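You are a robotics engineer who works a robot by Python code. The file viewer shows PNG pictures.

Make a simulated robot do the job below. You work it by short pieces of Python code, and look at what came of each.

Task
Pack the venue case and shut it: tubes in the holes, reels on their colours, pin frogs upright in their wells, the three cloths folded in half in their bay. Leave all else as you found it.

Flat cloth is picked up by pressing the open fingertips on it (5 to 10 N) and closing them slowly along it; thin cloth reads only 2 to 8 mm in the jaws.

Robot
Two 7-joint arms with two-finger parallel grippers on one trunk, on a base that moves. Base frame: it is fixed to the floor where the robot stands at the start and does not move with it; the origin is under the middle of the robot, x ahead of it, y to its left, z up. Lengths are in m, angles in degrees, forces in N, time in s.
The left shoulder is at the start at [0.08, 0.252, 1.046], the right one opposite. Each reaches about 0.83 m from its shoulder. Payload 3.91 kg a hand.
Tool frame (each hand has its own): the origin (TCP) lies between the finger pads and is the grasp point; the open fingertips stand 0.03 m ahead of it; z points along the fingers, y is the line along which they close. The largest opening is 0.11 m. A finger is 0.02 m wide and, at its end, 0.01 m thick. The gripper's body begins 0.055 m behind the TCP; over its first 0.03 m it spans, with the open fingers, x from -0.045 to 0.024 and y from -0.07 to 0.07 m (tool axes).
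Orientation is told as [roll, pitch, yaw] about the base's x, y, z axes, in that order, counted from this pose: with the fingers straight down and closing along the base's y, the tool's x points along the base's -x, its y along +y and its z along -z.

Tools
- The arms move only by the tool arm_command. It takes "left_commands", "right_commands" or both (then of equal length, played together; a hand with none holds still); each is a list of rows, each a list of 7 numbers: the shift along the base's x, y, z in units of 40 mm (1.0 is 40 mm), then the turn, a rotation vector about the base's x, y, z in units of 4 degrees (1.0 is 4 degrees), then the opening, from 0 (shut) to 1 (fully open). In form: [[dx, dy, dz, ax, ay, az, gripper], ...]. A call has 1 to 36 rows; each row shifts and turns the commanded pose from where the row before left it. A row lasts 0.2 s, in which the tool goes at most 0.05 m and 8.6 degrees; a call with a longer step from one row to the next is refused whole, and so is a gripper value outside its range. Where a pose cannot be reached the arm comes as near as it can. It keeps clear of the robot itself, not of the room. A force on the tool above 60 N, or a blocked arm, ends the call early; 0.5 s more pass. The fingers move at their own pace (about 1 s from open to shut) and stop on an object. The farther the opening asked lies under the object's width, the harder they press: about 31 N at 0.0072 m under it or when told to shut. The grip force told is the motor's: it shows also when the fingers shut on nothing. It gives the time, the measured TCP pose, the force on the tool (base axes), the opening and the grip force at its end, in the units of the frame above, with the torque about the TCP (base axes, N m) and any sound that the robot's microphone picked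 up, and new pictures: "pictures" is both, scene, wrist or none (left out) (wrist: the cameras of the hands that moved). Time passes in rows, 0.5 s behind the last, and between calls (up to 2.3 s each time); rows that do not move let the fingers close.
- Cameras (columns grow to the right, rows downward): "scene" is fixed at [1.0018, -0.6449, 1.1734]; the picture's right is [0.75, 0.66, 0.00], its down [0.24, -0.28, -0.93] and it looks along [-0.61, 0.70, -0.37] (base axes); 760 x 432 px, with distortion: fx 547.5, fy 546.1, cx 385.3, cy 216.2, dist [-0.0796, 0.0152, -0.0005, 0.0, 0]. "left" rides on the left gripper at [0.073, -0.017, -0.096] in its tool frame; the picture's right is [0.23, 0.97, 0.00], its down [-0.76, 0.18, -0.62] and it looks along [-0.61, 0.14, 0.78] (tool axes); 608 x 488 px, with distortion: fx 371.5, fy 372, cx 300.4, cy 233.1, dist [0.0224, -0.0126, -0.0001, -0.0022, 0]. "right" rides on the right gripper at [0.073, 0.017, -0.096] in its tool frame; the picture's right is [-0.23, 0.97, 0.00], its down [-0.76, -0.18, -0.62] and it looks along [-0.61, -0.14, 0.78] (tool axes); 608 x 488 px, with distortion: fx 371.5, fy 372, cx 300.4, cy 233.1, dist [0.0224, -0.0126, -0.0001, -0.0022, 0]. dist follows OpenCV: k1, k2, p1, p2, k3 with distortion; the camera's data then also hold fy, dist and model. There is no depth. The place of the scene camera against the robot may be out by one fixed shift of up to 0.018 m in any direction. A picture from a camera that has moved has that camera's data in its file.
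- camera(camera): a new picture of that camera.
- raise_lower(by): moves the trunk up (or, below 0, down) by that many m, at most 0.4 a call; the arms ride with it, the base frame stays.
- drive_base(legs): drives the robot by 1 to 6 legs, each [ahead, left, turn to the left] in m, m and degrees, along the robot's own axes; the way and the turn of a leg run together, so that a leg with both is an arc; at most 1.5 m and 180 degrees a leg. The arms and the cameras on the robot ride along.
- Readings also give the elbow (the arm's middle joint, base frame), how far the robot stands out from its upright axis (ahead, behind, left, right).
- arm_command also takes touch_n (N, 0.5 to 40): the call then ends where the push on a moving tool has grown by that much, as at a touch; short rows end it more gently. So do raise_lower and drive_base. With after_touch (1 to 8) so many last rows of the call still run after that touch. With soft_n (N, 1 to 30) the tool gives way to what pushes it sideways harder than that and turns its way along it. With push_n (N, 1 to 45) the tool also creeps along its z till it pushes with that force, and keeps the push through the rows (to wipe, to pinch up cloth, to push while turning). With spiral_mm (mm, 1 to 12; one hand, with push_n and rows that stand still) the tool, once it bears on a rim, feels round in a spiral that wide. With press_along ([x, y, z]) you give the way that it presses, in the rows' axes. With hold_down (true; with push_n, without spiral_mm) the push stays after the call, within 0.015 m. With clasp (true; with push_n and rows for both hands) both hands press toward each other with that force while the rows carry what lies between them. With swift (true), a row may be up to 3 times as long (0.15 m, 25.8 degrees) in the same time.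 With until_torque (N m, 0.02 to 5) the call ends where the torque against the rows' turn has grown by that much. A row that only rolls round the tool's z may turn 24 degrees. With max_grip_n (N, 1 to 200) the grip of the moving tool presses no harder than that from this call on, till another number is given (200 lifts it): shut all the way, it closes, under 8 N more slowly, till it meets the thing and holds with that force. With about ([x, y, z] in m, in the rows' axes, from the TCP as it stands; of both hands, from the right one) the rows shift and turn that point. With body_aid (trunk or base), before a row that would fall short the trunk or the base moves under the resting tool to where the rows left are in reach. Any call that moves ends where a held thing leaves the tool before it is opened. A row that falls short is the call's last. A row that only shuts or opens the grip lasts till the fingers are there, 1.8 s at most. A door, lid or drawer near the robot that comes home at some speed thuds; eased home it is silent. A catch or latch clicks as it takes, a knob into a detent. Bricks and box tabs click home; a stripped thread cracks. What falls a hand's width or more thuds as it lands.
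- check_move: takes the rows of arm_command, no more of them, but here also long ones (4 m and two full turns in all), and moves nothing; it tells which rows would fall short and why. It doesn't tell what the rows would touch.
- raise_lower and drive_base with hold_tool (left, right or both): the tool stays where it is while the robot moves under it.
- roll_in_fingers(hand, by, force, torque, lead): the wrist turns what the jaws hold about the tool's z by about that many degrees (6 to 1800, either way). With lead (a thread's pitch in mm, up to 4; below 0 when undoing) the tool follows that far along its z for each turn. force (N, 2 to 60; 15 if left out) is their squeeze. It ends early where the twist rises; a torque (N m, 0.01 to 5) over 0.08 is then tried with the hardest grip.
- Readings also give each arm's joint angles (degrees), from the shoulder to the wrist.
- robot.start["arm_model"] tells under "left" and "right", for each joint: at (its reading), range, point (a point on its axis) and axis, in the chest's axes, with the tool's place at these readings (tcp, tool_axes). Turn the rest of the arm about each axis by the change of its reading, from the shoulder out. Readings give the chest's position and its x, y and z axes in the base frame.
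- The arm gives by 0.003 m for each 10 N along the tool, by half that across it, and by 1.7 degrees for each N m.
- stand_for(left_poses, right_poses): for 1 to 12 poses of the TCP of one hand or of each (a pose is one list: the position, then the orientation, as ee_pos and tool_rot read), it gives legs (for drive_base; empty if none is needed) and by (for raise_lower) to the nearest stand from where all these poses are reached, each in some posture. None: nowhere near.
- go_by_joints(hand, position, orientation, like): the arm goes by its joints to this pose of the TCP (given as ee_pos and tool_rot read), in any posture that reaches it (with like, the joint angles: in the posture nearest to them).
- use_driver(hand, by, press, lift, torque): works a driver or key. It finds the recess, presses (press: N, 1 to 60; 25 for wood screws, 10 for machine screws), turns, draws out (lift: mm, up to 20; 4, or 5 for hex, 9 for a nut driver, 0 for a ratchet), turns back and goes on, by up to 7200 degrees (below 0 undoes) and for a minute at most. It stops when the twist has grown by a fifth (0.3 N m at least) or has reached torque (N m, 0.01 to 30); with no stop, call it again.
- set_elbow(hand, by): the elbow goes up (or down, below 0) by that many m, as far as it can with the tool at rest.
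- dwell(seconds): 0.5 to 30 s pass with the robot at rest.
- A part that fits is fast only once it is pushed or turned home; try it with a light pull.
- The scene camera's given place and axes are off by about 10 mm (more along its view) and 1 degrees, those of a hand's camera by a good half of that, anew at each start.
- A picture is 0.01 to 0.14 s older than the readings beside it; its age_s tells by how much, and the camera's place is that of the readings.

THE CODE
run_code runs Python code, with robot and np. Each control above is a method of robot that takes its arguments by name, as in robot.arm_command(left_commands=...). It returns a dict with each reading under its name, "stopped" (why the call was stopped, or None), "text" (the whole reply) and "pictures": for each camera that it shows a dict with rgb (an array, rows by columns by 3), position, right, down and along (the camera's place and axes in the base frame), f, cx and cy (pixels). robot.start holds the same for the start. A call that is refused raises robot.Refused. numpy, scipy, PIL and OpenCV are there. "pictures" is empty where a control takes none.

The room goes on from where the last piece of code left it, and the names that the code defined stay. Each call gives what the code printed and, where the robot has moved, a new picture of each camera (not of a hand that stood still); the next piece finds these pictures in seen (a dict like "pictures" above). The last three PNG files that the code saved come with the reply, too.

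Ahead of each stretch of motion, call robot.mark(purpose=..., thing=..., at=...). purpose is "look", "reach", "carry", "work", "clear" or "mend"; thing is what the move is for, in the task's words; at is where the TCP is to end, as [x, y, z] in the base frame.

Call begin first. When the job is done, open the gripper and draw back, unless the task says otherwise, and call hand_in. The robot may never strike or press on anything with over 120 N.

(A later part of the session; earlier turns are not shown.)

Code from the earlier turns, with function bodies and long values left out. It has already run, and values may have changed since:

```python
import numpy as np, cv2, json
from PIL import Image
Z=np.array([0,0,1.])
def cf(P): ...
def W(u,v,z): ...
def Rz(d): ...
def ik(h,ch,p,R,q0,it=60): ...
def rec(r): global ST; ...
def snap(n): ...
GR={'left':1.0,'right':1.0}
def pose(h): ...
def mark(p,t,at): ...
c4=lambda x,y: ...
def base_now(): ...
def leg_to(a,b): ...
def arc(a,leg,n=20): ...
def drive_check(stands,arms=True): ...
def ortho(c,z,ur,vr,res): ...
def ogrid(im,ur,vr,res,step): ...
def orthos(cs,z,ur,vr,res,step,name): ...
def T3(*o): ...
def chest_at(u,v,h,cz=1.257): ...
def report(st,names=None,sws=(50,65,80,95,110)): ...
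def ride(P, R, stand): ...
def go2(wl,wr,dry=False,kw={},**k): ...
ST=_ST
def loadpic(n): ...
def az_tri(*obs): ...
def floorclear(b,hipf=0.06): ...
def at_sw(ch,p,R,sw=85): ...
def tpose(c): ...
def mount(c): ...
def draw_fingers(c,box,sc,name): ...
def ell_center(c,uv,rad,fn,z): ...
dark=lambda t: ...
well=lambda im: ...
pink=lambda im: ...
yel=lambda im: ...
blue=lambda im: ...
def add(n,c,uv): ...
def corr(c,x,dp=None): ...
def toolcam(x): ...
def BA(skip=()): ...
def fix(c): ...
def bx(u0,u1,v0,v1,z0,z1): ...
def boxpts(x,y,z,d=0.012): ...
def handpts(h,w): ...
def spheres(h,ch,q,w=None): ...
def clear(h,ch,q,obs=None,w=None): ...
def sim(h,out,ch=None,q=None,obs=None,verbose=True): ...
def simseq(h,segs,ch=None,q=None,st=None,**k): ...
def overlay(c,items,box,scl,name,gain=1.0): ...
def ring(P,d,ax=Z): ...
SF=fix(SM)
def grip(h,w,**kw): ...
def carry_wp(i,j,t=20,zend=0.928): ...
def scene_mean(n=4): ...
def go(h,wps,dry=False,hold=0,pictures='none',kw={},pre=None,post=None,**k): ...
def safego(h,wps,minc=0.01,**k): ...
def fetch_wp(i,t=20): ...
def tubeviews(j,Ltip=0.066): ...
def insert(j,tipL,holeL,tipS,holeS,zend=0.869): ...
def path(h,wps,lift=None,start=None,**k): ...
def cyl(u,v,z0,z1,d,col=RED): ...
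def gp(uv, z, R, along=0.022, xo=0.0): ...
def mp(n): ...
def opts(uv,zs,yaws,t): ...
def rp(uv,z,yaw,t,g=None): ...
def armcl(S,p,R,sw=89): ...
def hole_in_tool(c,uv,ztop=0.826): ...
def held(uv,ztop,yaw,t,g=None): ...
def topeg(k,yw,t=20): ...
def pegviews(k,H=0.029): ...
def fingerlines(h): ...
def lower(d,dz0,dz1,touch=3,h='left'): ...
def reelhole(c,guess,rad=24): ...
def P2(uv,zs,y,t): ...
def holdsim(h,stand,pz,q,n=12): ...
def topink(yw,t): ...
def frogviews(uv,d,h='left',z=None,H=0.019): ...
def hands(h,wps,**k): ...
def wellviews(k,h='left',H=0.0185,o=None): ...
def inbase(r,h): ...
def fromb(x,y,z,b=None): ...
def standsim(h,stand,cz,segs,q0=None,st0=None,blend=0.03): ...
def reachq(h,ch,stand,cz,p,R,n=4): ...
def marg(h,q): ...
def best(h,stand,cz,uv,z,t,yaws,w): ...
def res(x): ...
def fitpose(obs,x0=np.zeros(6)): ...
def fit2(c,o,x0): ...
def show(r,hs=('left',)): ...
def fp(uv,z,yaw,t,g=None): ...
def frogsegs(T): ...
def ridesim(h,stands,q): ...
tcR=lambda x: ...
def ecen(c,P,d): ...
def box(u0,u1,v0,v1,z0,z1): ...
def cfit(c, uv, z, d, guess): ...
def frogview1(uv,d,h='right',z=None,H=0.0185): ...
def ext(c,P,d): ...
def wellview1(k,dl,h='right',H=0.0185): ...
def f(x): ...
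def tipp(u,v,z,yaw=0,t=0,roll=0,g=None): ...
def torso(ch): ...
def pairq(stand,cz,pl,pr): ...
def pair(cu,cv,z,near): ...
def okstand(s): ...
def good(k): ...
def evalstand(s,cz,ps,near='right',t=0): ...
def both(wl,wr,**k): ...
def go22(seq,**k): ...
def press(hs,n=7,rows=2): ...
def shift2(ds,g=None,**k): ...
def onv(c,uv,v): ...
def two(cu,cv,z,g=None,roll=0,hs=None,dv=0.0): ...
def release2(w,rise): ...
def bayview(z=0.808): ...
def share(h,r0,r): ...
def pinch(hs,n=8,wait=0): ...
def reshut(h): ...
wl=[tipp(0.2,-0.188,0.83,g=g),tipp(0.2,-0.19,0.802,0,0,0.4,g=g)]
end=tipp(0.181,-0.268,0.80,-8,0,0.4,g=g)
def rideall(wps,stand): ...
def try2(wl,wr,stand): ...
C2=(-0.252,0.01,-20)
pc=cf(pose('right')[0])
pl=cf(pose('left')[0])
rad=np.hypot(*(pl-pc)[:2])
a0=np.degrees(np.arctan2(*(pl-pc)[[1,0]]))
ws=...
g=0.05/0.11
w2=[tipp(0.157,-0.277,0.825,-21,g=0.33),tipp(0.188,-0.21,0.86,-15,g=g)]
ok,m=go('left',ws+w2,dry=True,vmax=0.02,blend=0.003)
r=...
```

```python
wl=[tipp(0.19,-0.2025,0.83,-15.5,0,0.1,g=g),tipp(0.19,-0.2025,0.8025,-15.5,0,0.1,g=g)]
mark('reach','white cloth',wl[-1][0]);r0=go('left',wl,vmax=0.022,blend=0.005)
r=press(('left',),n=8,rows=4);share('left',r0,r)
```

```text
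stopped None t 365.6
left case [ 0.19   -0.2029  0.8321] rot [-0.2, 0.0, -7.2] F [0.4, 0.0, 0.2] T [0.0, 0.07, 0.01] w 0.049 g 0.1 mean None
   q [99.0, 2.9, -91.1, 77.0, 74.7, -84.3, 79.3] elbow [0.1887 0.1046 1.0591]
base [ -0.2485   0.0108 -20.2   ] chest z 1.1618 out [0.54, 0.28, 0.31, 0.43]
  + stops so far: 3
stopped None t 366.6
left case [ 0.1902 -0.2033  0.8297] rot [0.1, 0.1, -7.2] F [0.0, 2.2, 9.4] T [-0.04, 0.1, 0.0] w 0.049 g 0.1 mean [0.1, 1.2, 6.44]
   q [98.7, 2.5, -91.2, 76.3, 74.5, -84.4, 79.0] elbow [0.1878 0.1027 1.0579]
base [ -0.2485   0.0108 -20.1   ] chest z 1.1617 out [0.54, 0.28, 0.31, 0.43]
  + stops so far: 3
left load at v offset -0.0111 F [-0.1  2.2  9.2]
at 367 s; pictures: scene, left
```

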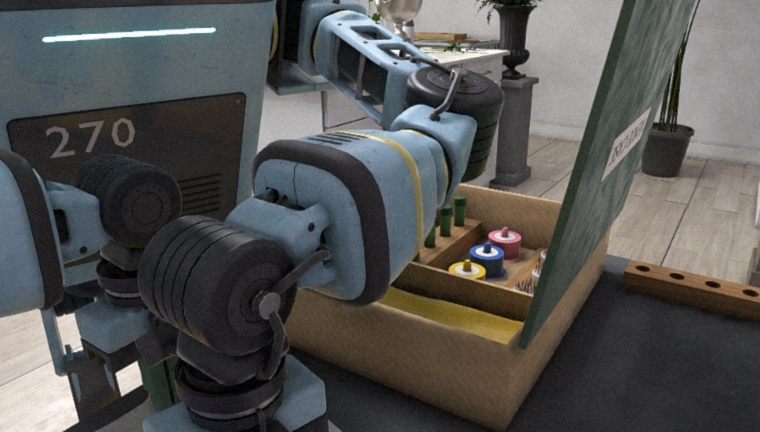

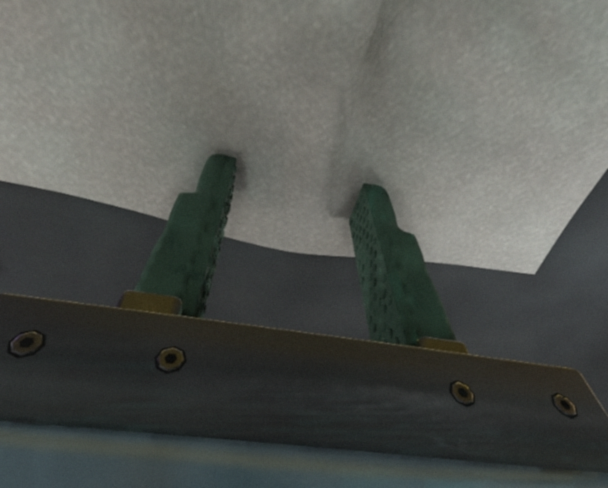

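```python
mark('work','white cloth',pose('left')[0]);r=pinch(('left',))
if r['left_finger_force']<20: r=reshut('left')
cL11=fix(snap('left'));orthos([cL11],0.798,(0.08,0.3),(-0.38,-0.02),0.0005,0.02,'a.png')
```

```text
stopped None t 369.6
left case [ 0.1899 -0.2033  0.8297] rot [0.0, -0.1, -7.3] F [0.9, -0.3, 6.7] T [-0.01, 0.02, 0.0] w 0.0088 g 30.7 mean [0.56, 0.22, 7.79]
   q [98.6, 2.6, -91.1, 76.7, 74.2, -84.5, 79.2] elbow [0.1875 0.1027 1.057 ]
base [ -0.2485   0.0108 -20.2   ] chest z 1.1617 out [0.54, 0.28, 0.31, 0.43]
  + stops so far: 3
at 370 s; pictures: scene, left, a.png
```

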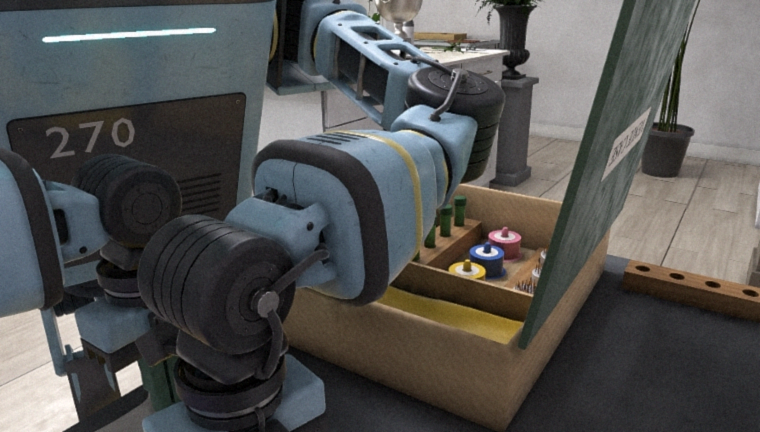

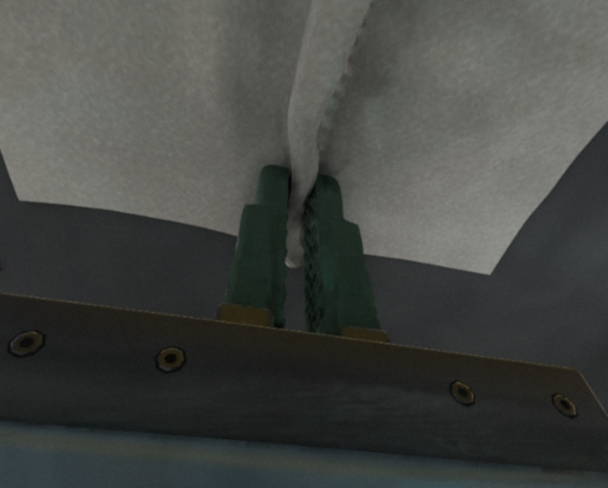

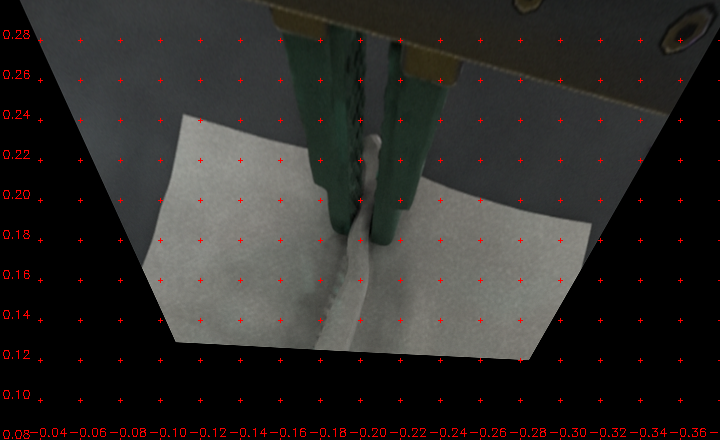

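```python
HSP=np.linalg.norm((pose('left')[0]-pose('right')[0])[:2])/2;print(HSP)
C=(-0.262,0.088,-16.5)
tg=two(0.13,-0.065,0.995);tl,tr_=rideall([tg[0]],C)[0],rideall([tg[1]],C)[0];print(cf(tl[0]),cf(tr_[0]))
pl,Rl=pose('left');pr,Rr_=pose('right')
wl=[(pl+Z*0.05,Rl,0),tl];wr=[(pr+Z*0.047,Rr_,0),tr_]
go2(wl,wr,dry=True,vmax=0.025,blend=0.02)
n=max(len(path('left',wl,vmax=0.025,blend=0.02)[1]),len(path('right',wr,vmax=0.025,blend=0.02)[1]))
print([round(np.linalg.norm(a[0]-b_[0]),4) for a,b_ in zip(path('left',wl,nrows=n,vmax=0.025,blend=0.02)[1],path('right',wr,nrows=n,vmax=0.025,blend=0.02)[1])])
```

```text
0.090333064267742
[ 0.2229 -0.1731  1.025 ] [ 0.0426 -0.1614  1.025 ]
sim ok True lid,case,tab,wall,other [0.064 0.108 0.016 0.323 0.163 0.357 0.2  ] at [6 0 0 9 0 0 9] of 10 q [ 115.    8.  -79.   82.   88. -101.   90.] sw 99
sim ok True lid,case,tab,wall,other [0.271 0.084 0.018 0.56  0.265 0.116 0.328] at [0 0 0 9 0 5 9] of 10 q [114.  24. -77. 127. -83. 100. -93.] sw 97
10 every row is in reach
[np.float64(0.1807), np.float64(0.1806), np.float64(0.1802), np.float64(0.1797), np.float64(0.1795), np.float64(0.1794), np.float64(0.1796), np.float64(0.18), np.float64(0.1804), np.float64(0.1807)]
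at 370 s; pictures: scene
```

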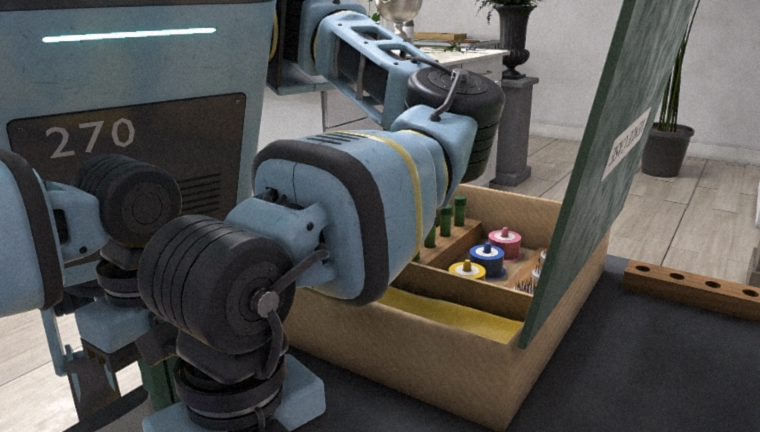

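```python
mark('carry','white cloth',tg[1][0]);r=go2(wl,wr,vmax=0.025,blend=0.02)
cR12=fix(snap('right'));cL12=fix(snap('left'));cS12=scene_mean(2)
if not r['stopped']:
    legs=drive_check([C]);r=rec(robot.drive_base(legs=[[float(x) for x in legs[0]]]));show(r,('left','right'))
orthos([cR12],0.798,(-0.08,0.3),(-0.64,-0.2),0.0006,0.05,'a.png')
```

```text
stopped None t 372.1
left case [ 0.2228 -0.1721  1.021 ] rot [0.1, 0.2, 4.9] F [0.4, 0.0, 0.1] T [0.0, 0.07, 0.01] w 0.0085 g 30.8 mean None
   q [114.3, 8.5, -78.6, 82.2, 87.8, -101.1, 89.9] elbow [0.2119 0.1304 1.1542]
right case [ 0.0424 -0.1613  1.0243] rot [0.1, 0.1, 5.0] F [0.3, 0.1, -0.4] T [-0.03, 0.03, 0.0] w 0.002 g 31.2 mean None
   q [116.0, 24.3, -78.7, 126.9, -82.3, 98.7, -93.3] elbow [-0.0229 -0.4595  1.1641]
base [ -0.2486   0.0108 -20.2   ] chest z 1.1614 out [0.56, 0.28, 0.34, 0.43]
  + stops so far: 3
[-0.037  0.069  3.7  ] ivy,leg,edge [0.82  0.389 0.087]  left [0.064 0.104 0.194 0.318 0.216 0.353 0.2  ] right [0.251 0.118 0.197 0.557 0.274 0.116 0.328]
stopped None t 375.1
left case [ 0.2199 -0.0651  1.0214] rot [0.1, 0.2, 8.7] F [0.3, 0.2, -0.1] T [-0.02, 0.06, 0.01] w 0.0085 g 30.7 mean None
   q [114.3, 8.4, -78.6, 82.2, 87.8, -101.1, 90.0] elbow [0.1893 0.2361 1.1541]
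right case [ 0.0393 -0.0656  1.0248] rot [0.1, 0.0, 8.8] F [0.0, 0.3, -0.4] T [-0.04, 0.0, -0.01] w 0.002 g 30.7 mean None
   q [116.0, 24.3, -78.7, 127.0, -82.3, 98.7, -93.2] elbow [-0.006  -0.3678  1.1641]
base [ -0.265    0.0858 -16.    ] chest z 1.1616 out [0.56, 0.28, 0.34, 0.43]
  + stops so far: 3
at 376 s; pictures: scene, right, left, a.png
```

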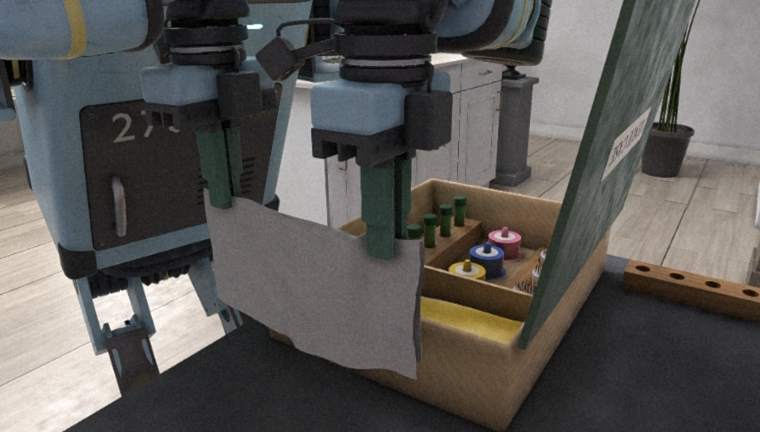

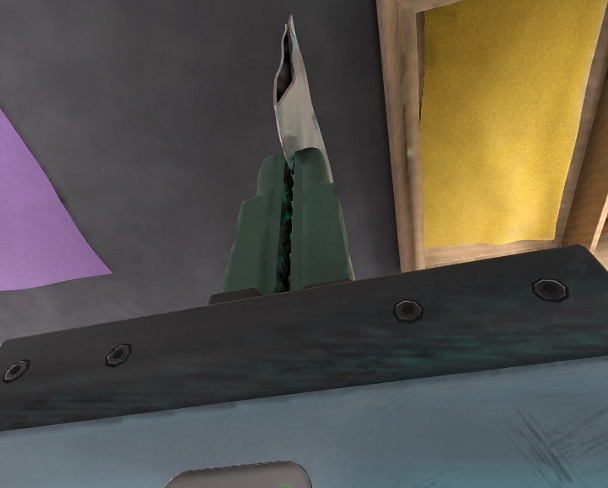

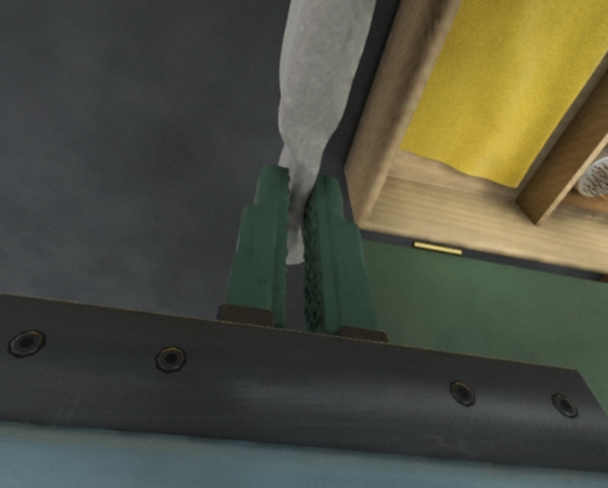

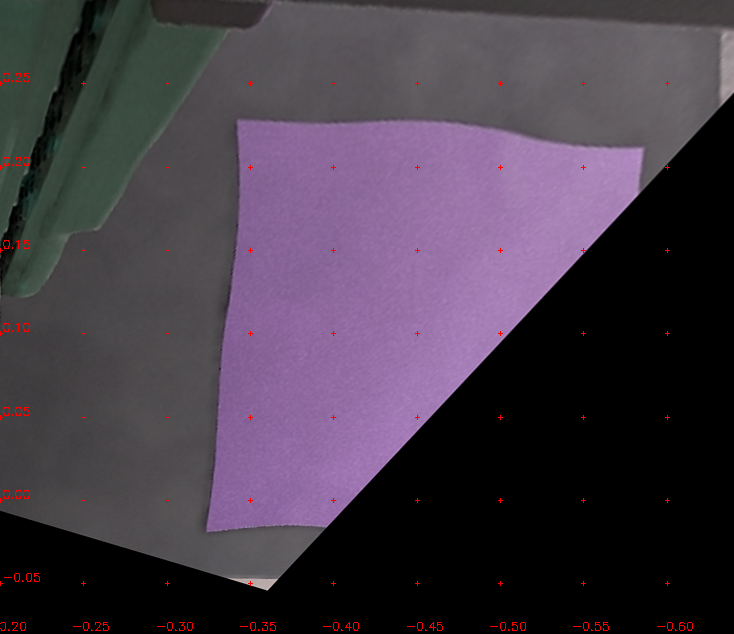

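```python
def layseq(dz): return [two(0.15,0.0,1.022),two(0.153,0.042,1.018),two(0.153,0.04,0.975),two(0.153,0.03,0.94)],[two(0.153,0.033,0.92+dz),two(0.153,0.06,0.888+dz),two(0.153,0.132,0.818+dz),two(0.153,0.142,0.815+dz)]
s1,s2=layseq(0.007)
s1[0]=two(0.14,-0.03,1.022)
go22(s1+s2,dry=True,blend=0.015,vmax=0.028)
mark('carry','white cloth',s2[-1][1][0]);r=go22(s1,blend=0.025,vmax=0.028)
a=np.hstack([snap('right')['rgb'],snap('left')['rgb']]);Image.fromarray(a).save('b.png')
```

```text
sim ok True lid,case,tab,wall,other [0.018 0.019 0.025 0.299 0.009 0.277 0.284] at [14 14 14  5 14 14  0] of 15 q [ 96.  43. -85. 107.  75. -86.  80.] sw 96
sim ok True lid,case,tab,wall,other [0.197 0.029 0.025 0.483 0.009 0.219 0.312] at [14  8 14 14 14  0  7] of 15 q [ 102.  -12.  -99.   95. -103.   85.  -87.] sw 95
15 every row is in reach
stopped None t 379.3
left case [0.2432 0.03   0.9695] rot [0.1, 0.2, 8.7] F [0.4, 0.4, 0.2] T [-0.06, 0.07, 0.02] w 0.0085 g 31.2 mean None
   q [110.9, 25.2, -83.4, 96.0, 86.9, -95.2, 86.8] elbow [0.1958 0.3342 1.1341]
right case [0.0622 0.0298 0.9695] rot [0.1, 0.0, 8.8] F [0.3, 0.0, -0.1] T [0.0, 0.05, -0.01] w 0.002 g 31.4 mean None
   q [112.5, 7.1, -86.7, 114.9, -91.2, 93.7, -88.9] elbow [ 0.0397 -0.2777  1.1399]
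base [ -0.2651   0.086  -16.    ] chest z 1.1619 out [0.55, 0.28, 0.43, 0.33]
  + stops so far: 3
at 380 s; pictures: scene, right, left, b.png
```

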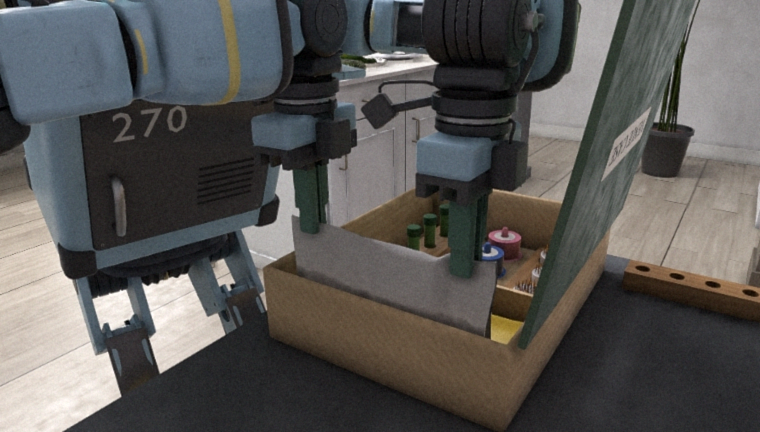

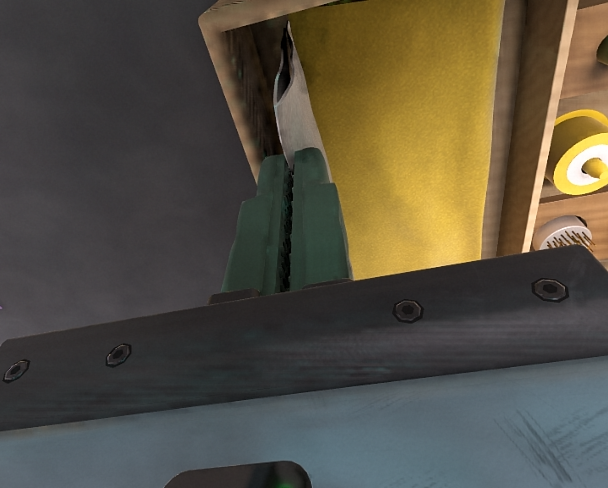

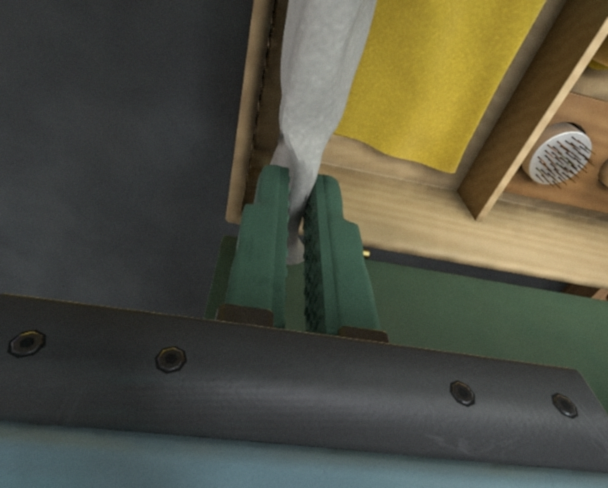

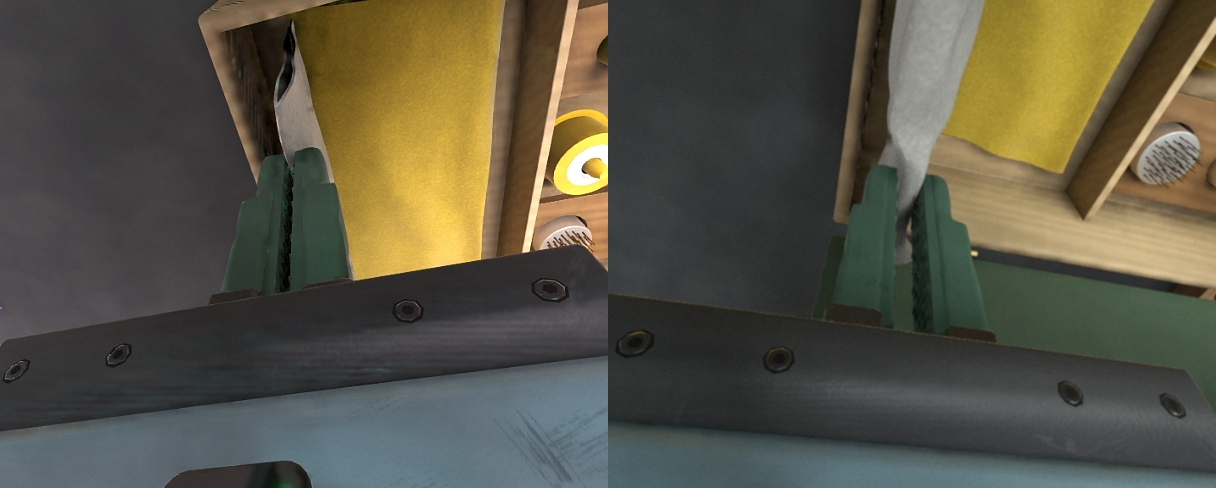

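```python
mark('carry','white cloth',s2[-1][1][0]);r=go22(s2,blend=0.01,vmax=0.016)
cR13,cL13=bayview(0.812)
```

```text
stopped None t 382.6
left case [0.2436 0.1418 0.8526] rot [-0.2, -0.4, 8.2] F [0.2, 0.2, 0.3] T [-0.03, 0.05, 0.01] w 0.0085 g 31.0 mean None
   q [99.3, 43.4, -89.1, 107.0, 75.7, -83.6, 80.4] elbow [0.1641 0.4389 1.083 ]
right case [0.0631 0.1412 0.8524] rot [0.0, -0.1, 8.3] F [0.2, 0.1, 0.0] T [-0.03, 0.01, -0.01] w 0.002 g 30.7 mean None
   q [101.6, -12.0, -98.9, 95.2, -103.9, 85.4, -87.3] elbow [ 0.0474 -0.1656  1.0741]
base [ -0.2651   0.086  -16.    ] chest z 1.1621 out [0.52, 0.28, 0.52, 0.32]
  + stops so far: 3
at 383 s; pictures: scene, right, left, a.png
```

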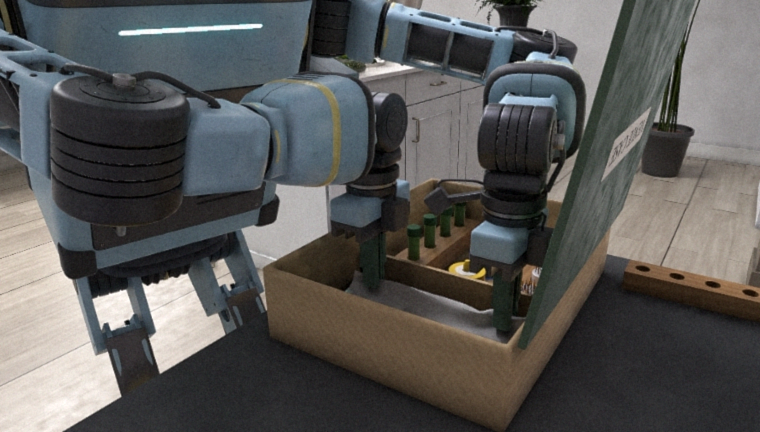

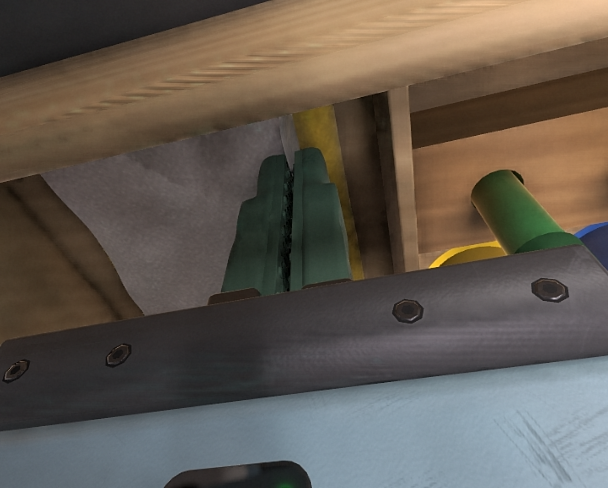

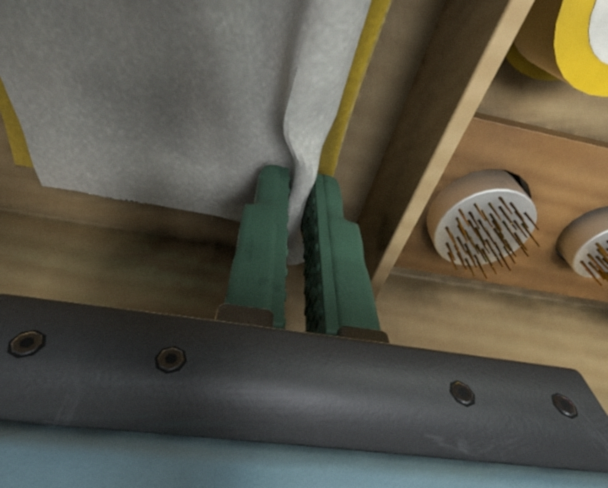

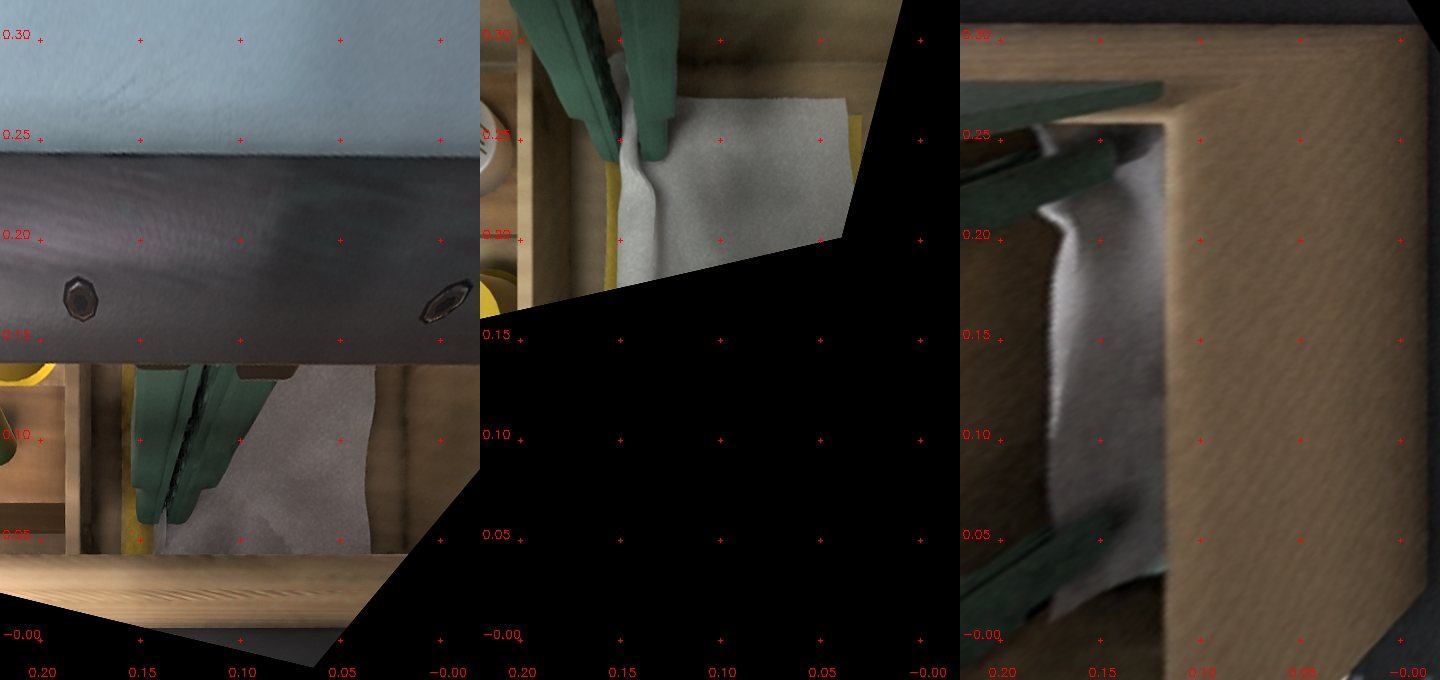

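```python
mark('clear','white cloth',two(0.153,0.142,0.95)[1][0])
r=release2(0.024,[0.008,0.015,0.025,0.03,0.03,0.02])
cR14,cL14=bayview(0.814)
for D in ((-0.28,-0.05,-55),(-0.29,-0.03,-52),(-0.28,-0.07,-60)):
    legs=drive_check([D])
    pf,pn=tipp(0.188,-0.462,0.80,-4),tipp(0.007,-0.448,0.80,-4)
    try2([tipp(0.188,-0.462,0.9,-4),pf,tipp(0.188,-0.462,0.96,-4)],[tipp(0.007,-0.448,0.9,-4),pn,tipp(0.007,-0.448,0.96,-4)],D)
    x=pairq(D,1.162,pf,pn);print(x and (x[0].round(),x[1].round(),x[2].round(3),round(x[3],3)))
```

```text
stopped None t 384.7
left case [0.2433 0.1417 0.9808] rot [0.0, -0.5, 8.2] F [0.7, 0.2, 0.0] T [-0.02, 0.1, 0.01] w 0.0245 g 0.1 mean None
   q [111.4, 44.2, -82.2, 110.5, 88.8, -95.7, 82.0] elbow [0.1712 0.4408 1.14  ]
right case [0.0631 0.1412 0.981 ] rot [0.0, -0.1, 8.3] F [0.3, -0.3, -0.5] T [0.03, 0.04, -0.01] w 0.024 g 0.1 mean None
   q [112.4, -12.4, -85.1, 98.5, -91.9, 95.9, -85.4] elbow [ 0.0563 -0.1659  1.141 ]
base [ -0.2651   0.086  -16.    ] chest z 1.1617 out [0.52, 0.28, 0.53, 0.32]
  + stops so far: 3
[  0.068  -0.122 -39.   ] ivy,leg,edge [0.822 0.337 0.055]  left [0.001 0.062 0.154 0.257 0.105 0.238 0.18 ] right [0.203 0.061 0.153 0.48  0.086 0.102 0.339]
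(-0.28, -0.05, -55) [0.956 0.337 0.057] every row is in reach
(array([ 95.,  18., -82.,  59.,  75., -84.,  92.]), array([  96.,    9.,  -91.,   79., -105.,   84., -160.]), array([0.15 , 0.167, 0.065, 0.176, 0.226]), np.float64(0.043))
[  0.045  -0.112 -36.   ] ivy,leg,edge [0.822 0.334 0.068]  left [0.013 0.062 0.154 0.264 0.105 0.279 0.206] right [0.209 0.062 0.153 0.482 0.086 0.103 0.34 ]
(-0.29, -0.03, -52) [0.935 0.334 0.071] every row is in reach
(array([ 97.,   6., -82.,  41.,  75., -82.,  83.]), array([  96.,   12.,  -90.,   77., -105.,   83., -162.]), array([0.191, 0.169, 0.073, 0.192, 0.234]), np.float64(0.043))
[  0.086  -0.135 -44.   ] ivy,leg,edge [0.822 0.331 0.049]  left [-0.006  0.062  0.154  0.252  0.105  0.184  0.162] right [0.201 0.061 0.153 0.479 0.086 0.086 0.337]
(-0.28, -0.07, -60) [0.976 0.331 0.054] every row is in reach
(array([ 93.,  31., -82.,  74.,  75., -84.,  99.]), array([  96.,    1.,  -92.,   75., -105.,   84., -161.]), array([0.13 , 0.172, 0.069, 0.162, 0.215]), np.float64(0.043))
at 385 s; pictures: scene, right, left, a.png
```

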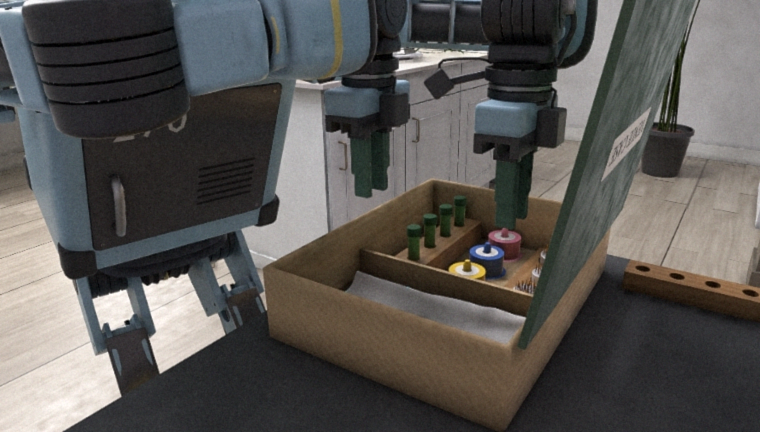

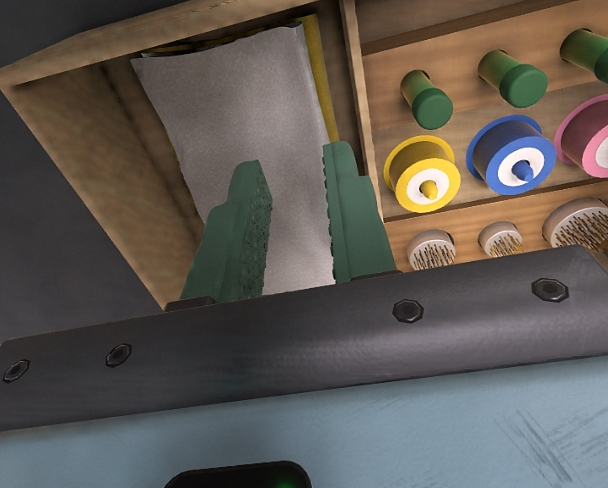

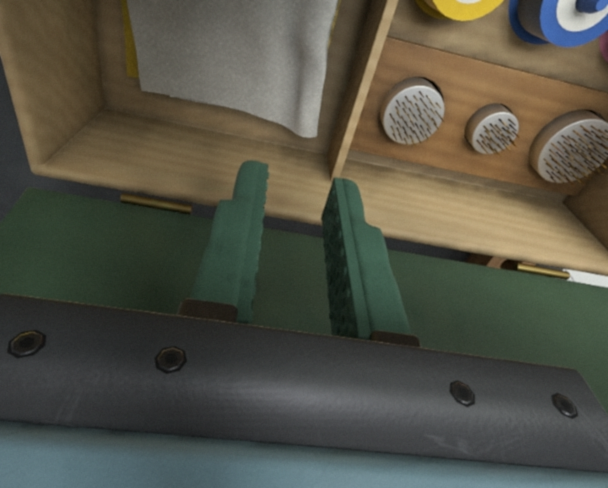

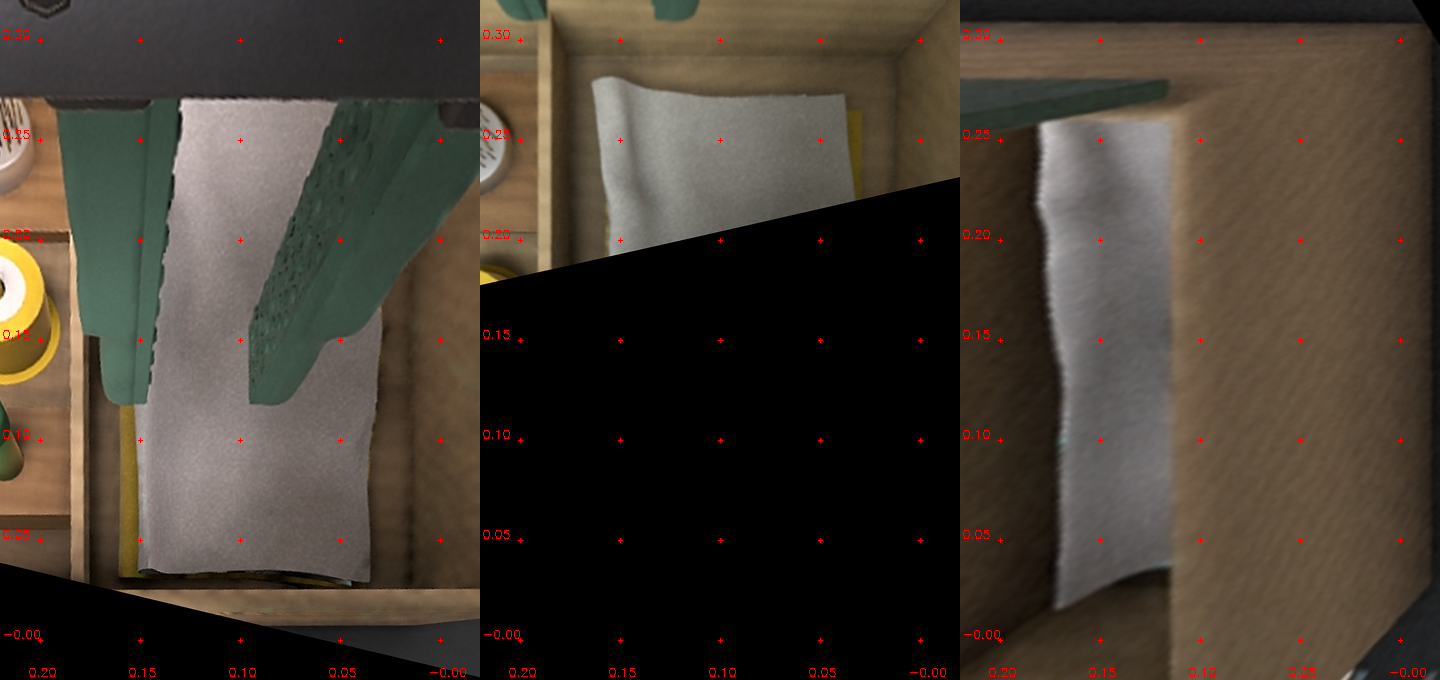

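```python
D=(-0.285,-0.05,-55);g=0.05/0.11
for cu,cv,yw_ in ((0.15,0.0,0),(0.15,-0.06,15),(0.16,-0.1,25),(0.13,-0.03,15)):
    dv=np.array([np.cos(np.radians(yw_)),np.sin(np.radians(yw_))])*0.093
    pf,pn=tipp(cu+dv[0],cv+dv[1],0.95,yw_,g=g),tipp(cu-dv[0],cv-dv[1],0.95,yw_,g=g);print(cu,cv,yw_)
    for h,w in (('left',pf),('right',pn)):
        q=sim(h,path(h,[w])[1],verbose=False)[0];ridesim(h,[D],q)
        a=base_now();print('    ends at',cf(W(D[0],D[1],0)+Rz(D[2]-a[2])@(w[0]-W(a[0],a[1],0))).round(3))
```

```text
0.15 0.0 0
[113.  20. -84.  91.  88. -96.  87.] [0.053 0.083 0.175 0.304 0.182 0.137 0.207]
    ends at [ 0.056 -0.437  0.98 ]
[111.  12. -84. 119. -91.  97. -90.] [0.236 0.075 0.167 0.526 0.201 0.048 0.327]
    ends at [-0.089 -0.32   0.98 ]
0.15 -0.06 15
[113.  14. -84.  85.  87. -95. 102.] [0.062 0.083 0.175 0.318 0.208 0.107 0.212]
    ends at [ 0.031 -0.463  0.98 ]
[ 111.   27.  -82.  125.  -90.   97. -114.] [0.243 0.103 0.168 0.546 0.269 0.017 0.349]
    ends at [-0.139 -0.387  0.98 ]
0.16 -0.1 25
[113.   9. -84.  79.  87. -95. 111.] [0.067 0.086 0.175 0.327 0.221 0.085 0.198]
    ends at [ 0.019 -0.485  0.98 ]
[ 111.   36.  -82.  124.  -90.   97. -134.] [0.249 0.145 0.17  0.528 0.314 0.01  0.336]
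    ends at [-0.162 -0.44   0.98 ]
0.13 -0.03 15
[112.  20. -84.  95.  88. -96. 106.] [0.057 0.082 0.174 0.309 0.185 0.143 0.21 ]
    ends at [ 0.034 -0.427  0.98 ]
[ 111.   22.  -83.  127.  -90.   97. -107.] [0.255 0.085 0.167 0.566 0.245 0.025 0.343]
    ends at [-0.136 -0.351  0.98 ]
at 385 s; pictures: none, as the robot has not moved
```

```python
HSP=0.0915
w=two(0.15,0.025,0.955,g=g);mark('reach','purple cloth',W(0.007,-0.448,0.87))
r=go22([w])
legs=drive_check([D])
ch_=[min(min(clear(h,chest_at(*x,1.162),np.array(ST[h+'_joint angles']))) for x in arc(base_now(),legs[0])) for h in('left','right')];print(ch_)
if min(ch_)>0.035:
    r=rec(robot.drive_base(legs=[[float(x) for x in legs[0]]]));show(r,('left','right'))
    cR15=fix(snap('right'));cL15=fix(snap('left'));orthos([cR15,cL15],0.798,(-0.08,0.3),(-0.64,-0.26),0.0006,0.05,'a.png')
```

```text
stopped None t 386.3
left case [0.2418 0.0245 0.9852] rot [0.0, 0.3, 8.6] F [0.2, 0.4, 0.1] T [-0.04, 0.05, 0.01] w 0.0505 g 0.0 mean None
   q [112.9, 24.4, -83.2, 95.5, 88.7, -96.1, 87.3] elbow [0.1969 0.3287 1.1431]
right case [0.0584 0.0257 0.9846] rot [0.0, 0.0, 8.2] F [0.0, 0.3, -0.1] T [-0.05, 0.0, 0.0] w 0.05 g 0.0 mean None
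   q [111.9, 7.6, -83.3, 116.0, -90.2, 97.1, -87.8] elbow [ 0.0392 -0.2807  1.1368]
base [ -0.2651   0.086  -16.    ] chest z 1.1611 out [0.55, 0.28, 0.43, 0.33]
  + stops so far: 3
[  0.064  -0.125 -39.   ] ivy,leg,edge [0.822 0.332 0.059]  left [0.03  0.065 0.157 0.284 0.154 0.147 0.192] right [0.223 0.065 0.157 0.51  0.177 0.049 0.312]
[0.04614612783009919, 0.06164846596994661]
stopped stopped in leg 1: the robot was blocked (the scanner: something stands in an arm's way); the commanded pose is now the measured one t 392.8
left case [ 0.0868 -0.398   0.9851] rot [0.0, 0.2, -28.4] F [0.3, -0.3, 0.2] T [0.05, 0.04, 0.02] w 0.0505 g 0.1 mean None
   q [112.9, 24.4, -83.1, 95.5, 88.7, -96.0, 87.2] elbow [ 0.2338 -0.1287  1.1429]
right case [-0.0592 -0.2877  0.9845] rot [0.0, 0.0, -28.7] F [0.2, 0.1, -0.2] T [-0.02, 0.04, 0.0] w 0.05 g 0.1 mean None
   q [112.0, 7.6, -83.3, 115.9, -90.2, 97.1, -87.9] elbow [-0.2596 -0.5199  1.1372]
base [ -0.2831  -0.0451 -53.    ] chest z 1.1611 out [0.55, 0.28, 0.43, 0.33]
  + stops so far: 4
at 393 s; pictures: scene, right, left, a.png
```

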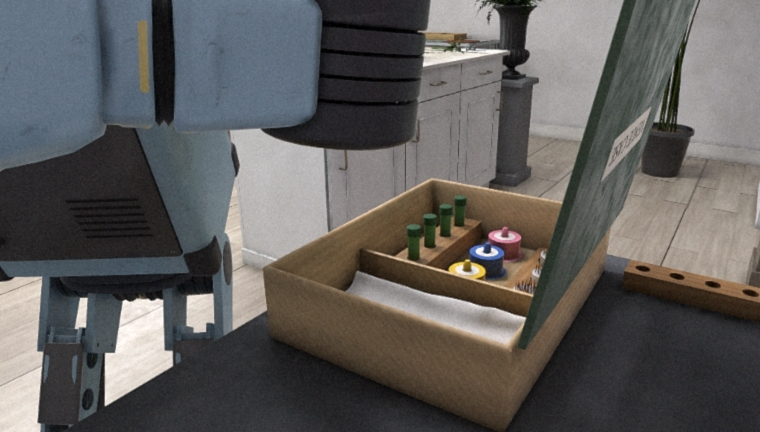

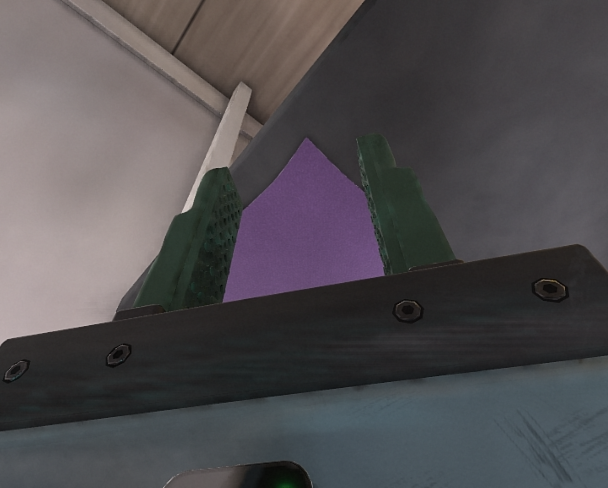

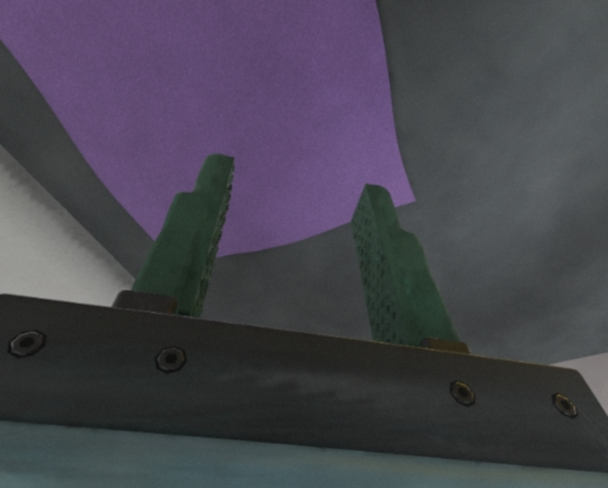

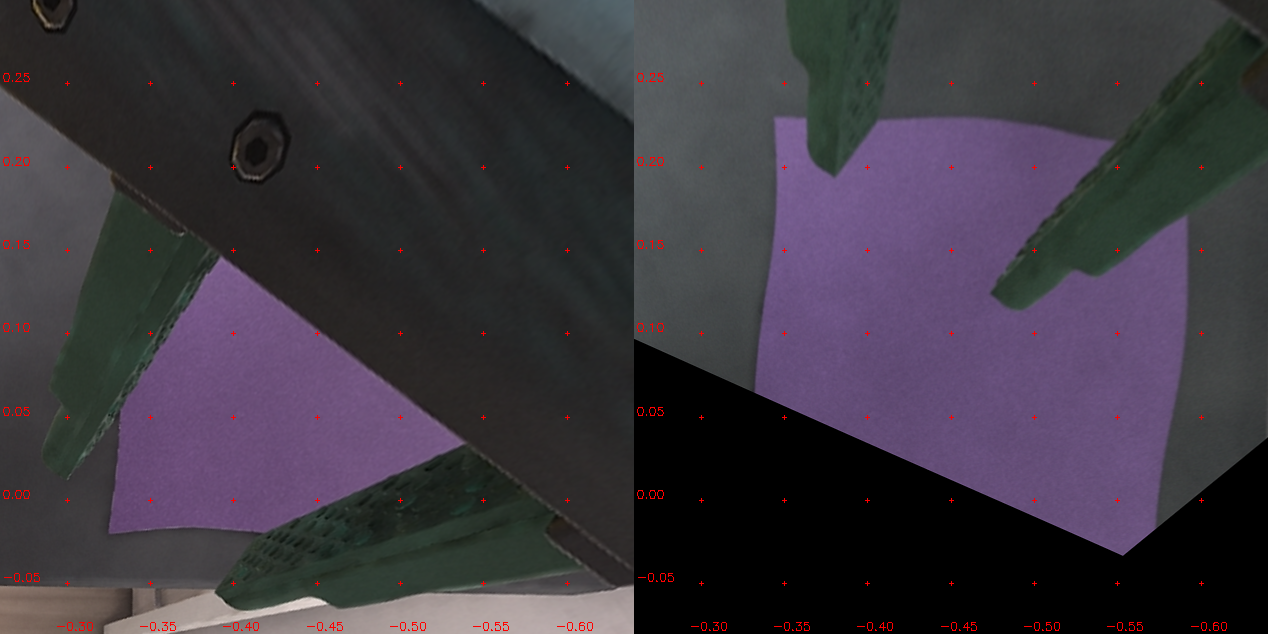

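```python
wl=[tipp(0.192,-0.467,0.875,-5,g=g),tipp(0.192,-0.468,0.84,-5,g=g)];wr=[tipp(0.012,-0.45,0.875,-5,g=g),tipp(0.012,-0.451,0.84,-5,g=g)]
go2(wl,wr,dry=True,blend=0.03);both(wl,wr,blend=0.03)
go2(wl+[tipp(0.192,-0.468,0.797,-5),tipp(0.192,-0.468,0.96,-5)],wr+[tipp(0.012,-0.451,0.797,-5),tipp(0.012,-0.451,0.96,-5)],dry=True,blend=0.002)
```

```text
sim ok True lid,case,tab,wall,other [0.112 0.184 0.043 0.357 0.271 0.094 0.148] at [0 7 7 0 7 7 5] of 8 q [104.  16. -87.  60.  81. -85.  92.] sw 95
sim ok True lid,case,tab,wall,other [0.409 0.275 0.043 0.59  0.451 0.04  0.357] at [0 0 7 7 0 3 5] of 8 q [ 104.   12.  -91.   85. -100.   86. -155.] sw 94
8 every row is in reach
arms apart 0.038
sim ok True lid,case,tab,wall,other [0.112 0.177 0.014 0.357 0.27  0.094 0.138] at [ 0  7  7  0  7 12 11] of 13 q [114.  17. -83.  63.  86. -96.  94.] sw 96
sim ok True lid,case,tab,wall,other [0.409 0.276 0.01  0.59  0.452 0.038 0.349] at [ 0  0  7 12  0 11 12] of 13 q [ 114.   13.  -84.   87.  -91.   96. -154.] sw 95
13 every row is in reach
at 393 s; pictures: scene
```

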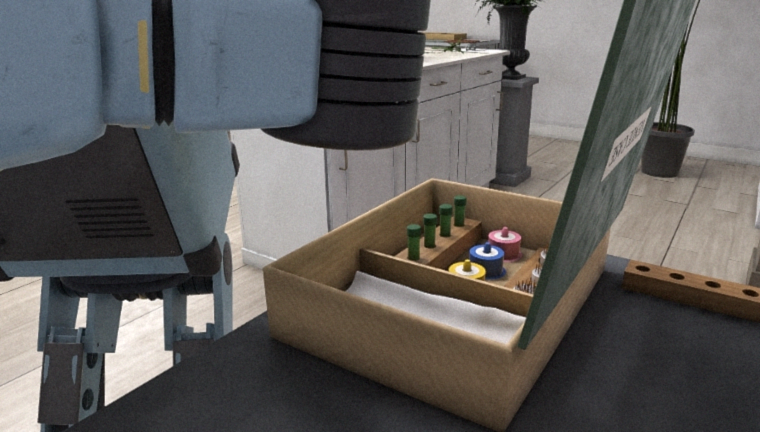

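```python
pf,pn=tipp(0.192,-0.468,0.797,-5),tipp(0.012,-0.451,0.797,-5)
for s_ in ((-0.28,-0.022,-53),(-0.275,-0.02,-54),(-0.285,-0.025,-54)):
    try2([wl[0],pf,tipp(0.192,-0.468,0.96,-5)],[wr[0],pn,tipp(0.012,-0.451,0.96,-5)],s_)
    ch=chest_at(*s_,1.161)
    for h,w in (('left',pf),('right',pn),('right',wr[0])):
        q,ok=ik(h,ch,w[0],w[1],np.array(ST[h+'_joint angles']));print('  ',h,ok,q.round(),cf(spheres(h,ch,q)[7,:3]))
```

```text
(-0.28, -0.022, -53) [0.928 0.347 0.059] every row is in reach
   left True [ 99.   4. -88.  36.  81. -80.  81.] [ 0.14   -0.1695  1.0758]
   right True [  99.   11.  -94.   76. -101.   80. -162.] [-0.2888 -0.4898  1.0748]
   right True [ 105.   13.  -90.   81.  -97.   88. -160.] [-0.2923 -0.4995  1.111 ]
(-0.275, -0.02, -54) [0.926 0.352 0.053] every row is in reach
   left True [ 99.   6. -88.  40.  81. -80.  83.] [ 0.1521 -0.1675  1.0752]
   right True [  99.   11.  -94.   76. -101.   80. -163.] [-0.2892 -0.486   1.0748]
   right True [ 105.   12.  -90.   80.  -97.   88. -161.] [-0.2929 -0.4957  1.1111]
(-0.285, -0.025, -54) [0.931 0.341 0.064] every row is in reach
   left True [ 99.   8. -88.  40.  81. -80.  82.] [ 0.1477 -0.1681  1.0753]
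   right True [  99.    9.  -94.   74. -101.   80. -163.] [-0.2894 -0.485   1.0746]
   right True [ 105.   10.  -90.   78.  -97.   88. -161.] [-0.293  -0.4951  1.1112]
at 393 s; pictures: scene
```

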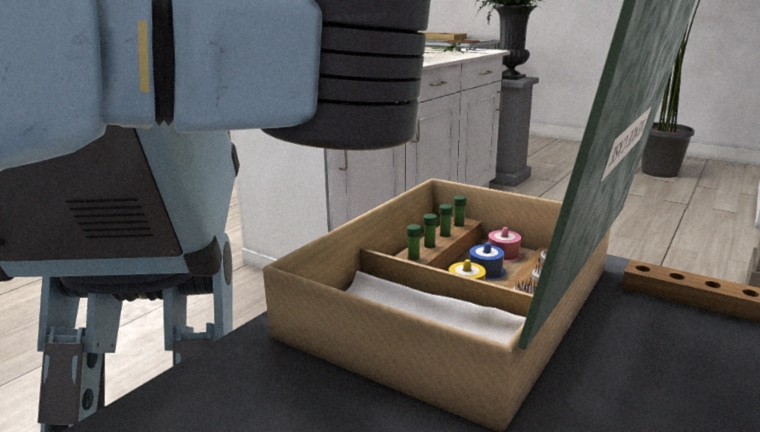

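```python
mark('reach','purple cloth',wr[-1][0])
r=rec(robot.drive_base(legs=[[float(x) for x in leg_to(base_now(),(-0.282,-0.028,-53.3))]]));show(r,('right',))
go2(wl,wr,dry=True,blend=0.03)
if not r['stopped']:
    r=go2(wl,wr,blend=0.03)
    cR16=fix(snap('right'));cL16=fix(snap('left'));orthos([cR16,cL16],0.798,(-0.06,0.26),(-0.62,-0.3),0.0005,0.02,'a.png')
```

```text
stopped None t 394.2
right case [-0.0592 -0.2724  0.9846] rot [0.0, 0.0, -29.0] F [0.4, 0.0, -0.4] T [-0.01, 0.05, -0.01] w 0.05 g 0.1 mean None
   q [112.0, 7.6, -83.3, 115.9, -90.2, 97.1, -87.9] elbow [-0.26   -0.5029  1.1372]
base [ -0.277  -0.029 -53.2  ] chest z 1.1612 out [0.56, 0.28, 0.43, 0.33]
  + stops so far: 4
sim ok True lid,case,tab,wall,other [0.103 0.183 0.043 0.357 0.265 0.094 0.152] at [0 7 7 0 7 7 5] of 8 q [105.  13. -87.  55.  81. -85.  90.] sw 95
sim ok True lid,case,tab,wall,other [0.4   0.264 0.043 0.59  0.439 0.054 0.357] at [0 0 7 7 0 5 5] of 8 q [ 104.   13.  -91.   83. -100.   86. -158.] sw 94
8 every row is in reach
stopped None t 396.2
left case [ 0.1916 -0.4676  0.8709] rot [-0.1, -0.1, 3.2] F [0.5, -0.1, 0.2] T [0.02, 0.08, 0.0] w 0.0505 g 0.0 mean None
   q [104.8, 13.3, -86.8, 55.0, 81.0, -84.7, 90.0] elbow [ 0.1897 -0.1605  1.093 ]
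right case [ 0.0116 -0.4505  0.8701] rot [-0.3, 0.1, 3.6] F [0.3, 0.1, 0.1] T [-0.02, 0.06, 0.0] w 0.05 g 0.1 mean None
   q [104.4, 12.7, -90.8, 83.3, -100.4, 85.8, -157.4] elbow [-0.2888 -0.5139  1.0891]
base [ -0.277   -0.0288 -53.2   ] chest z 1.1604 out [0.7, 0.28, 0.37, 0.36]
  + stops so far: 4
at 396 s; pictures: scene, right, left, a.png
```

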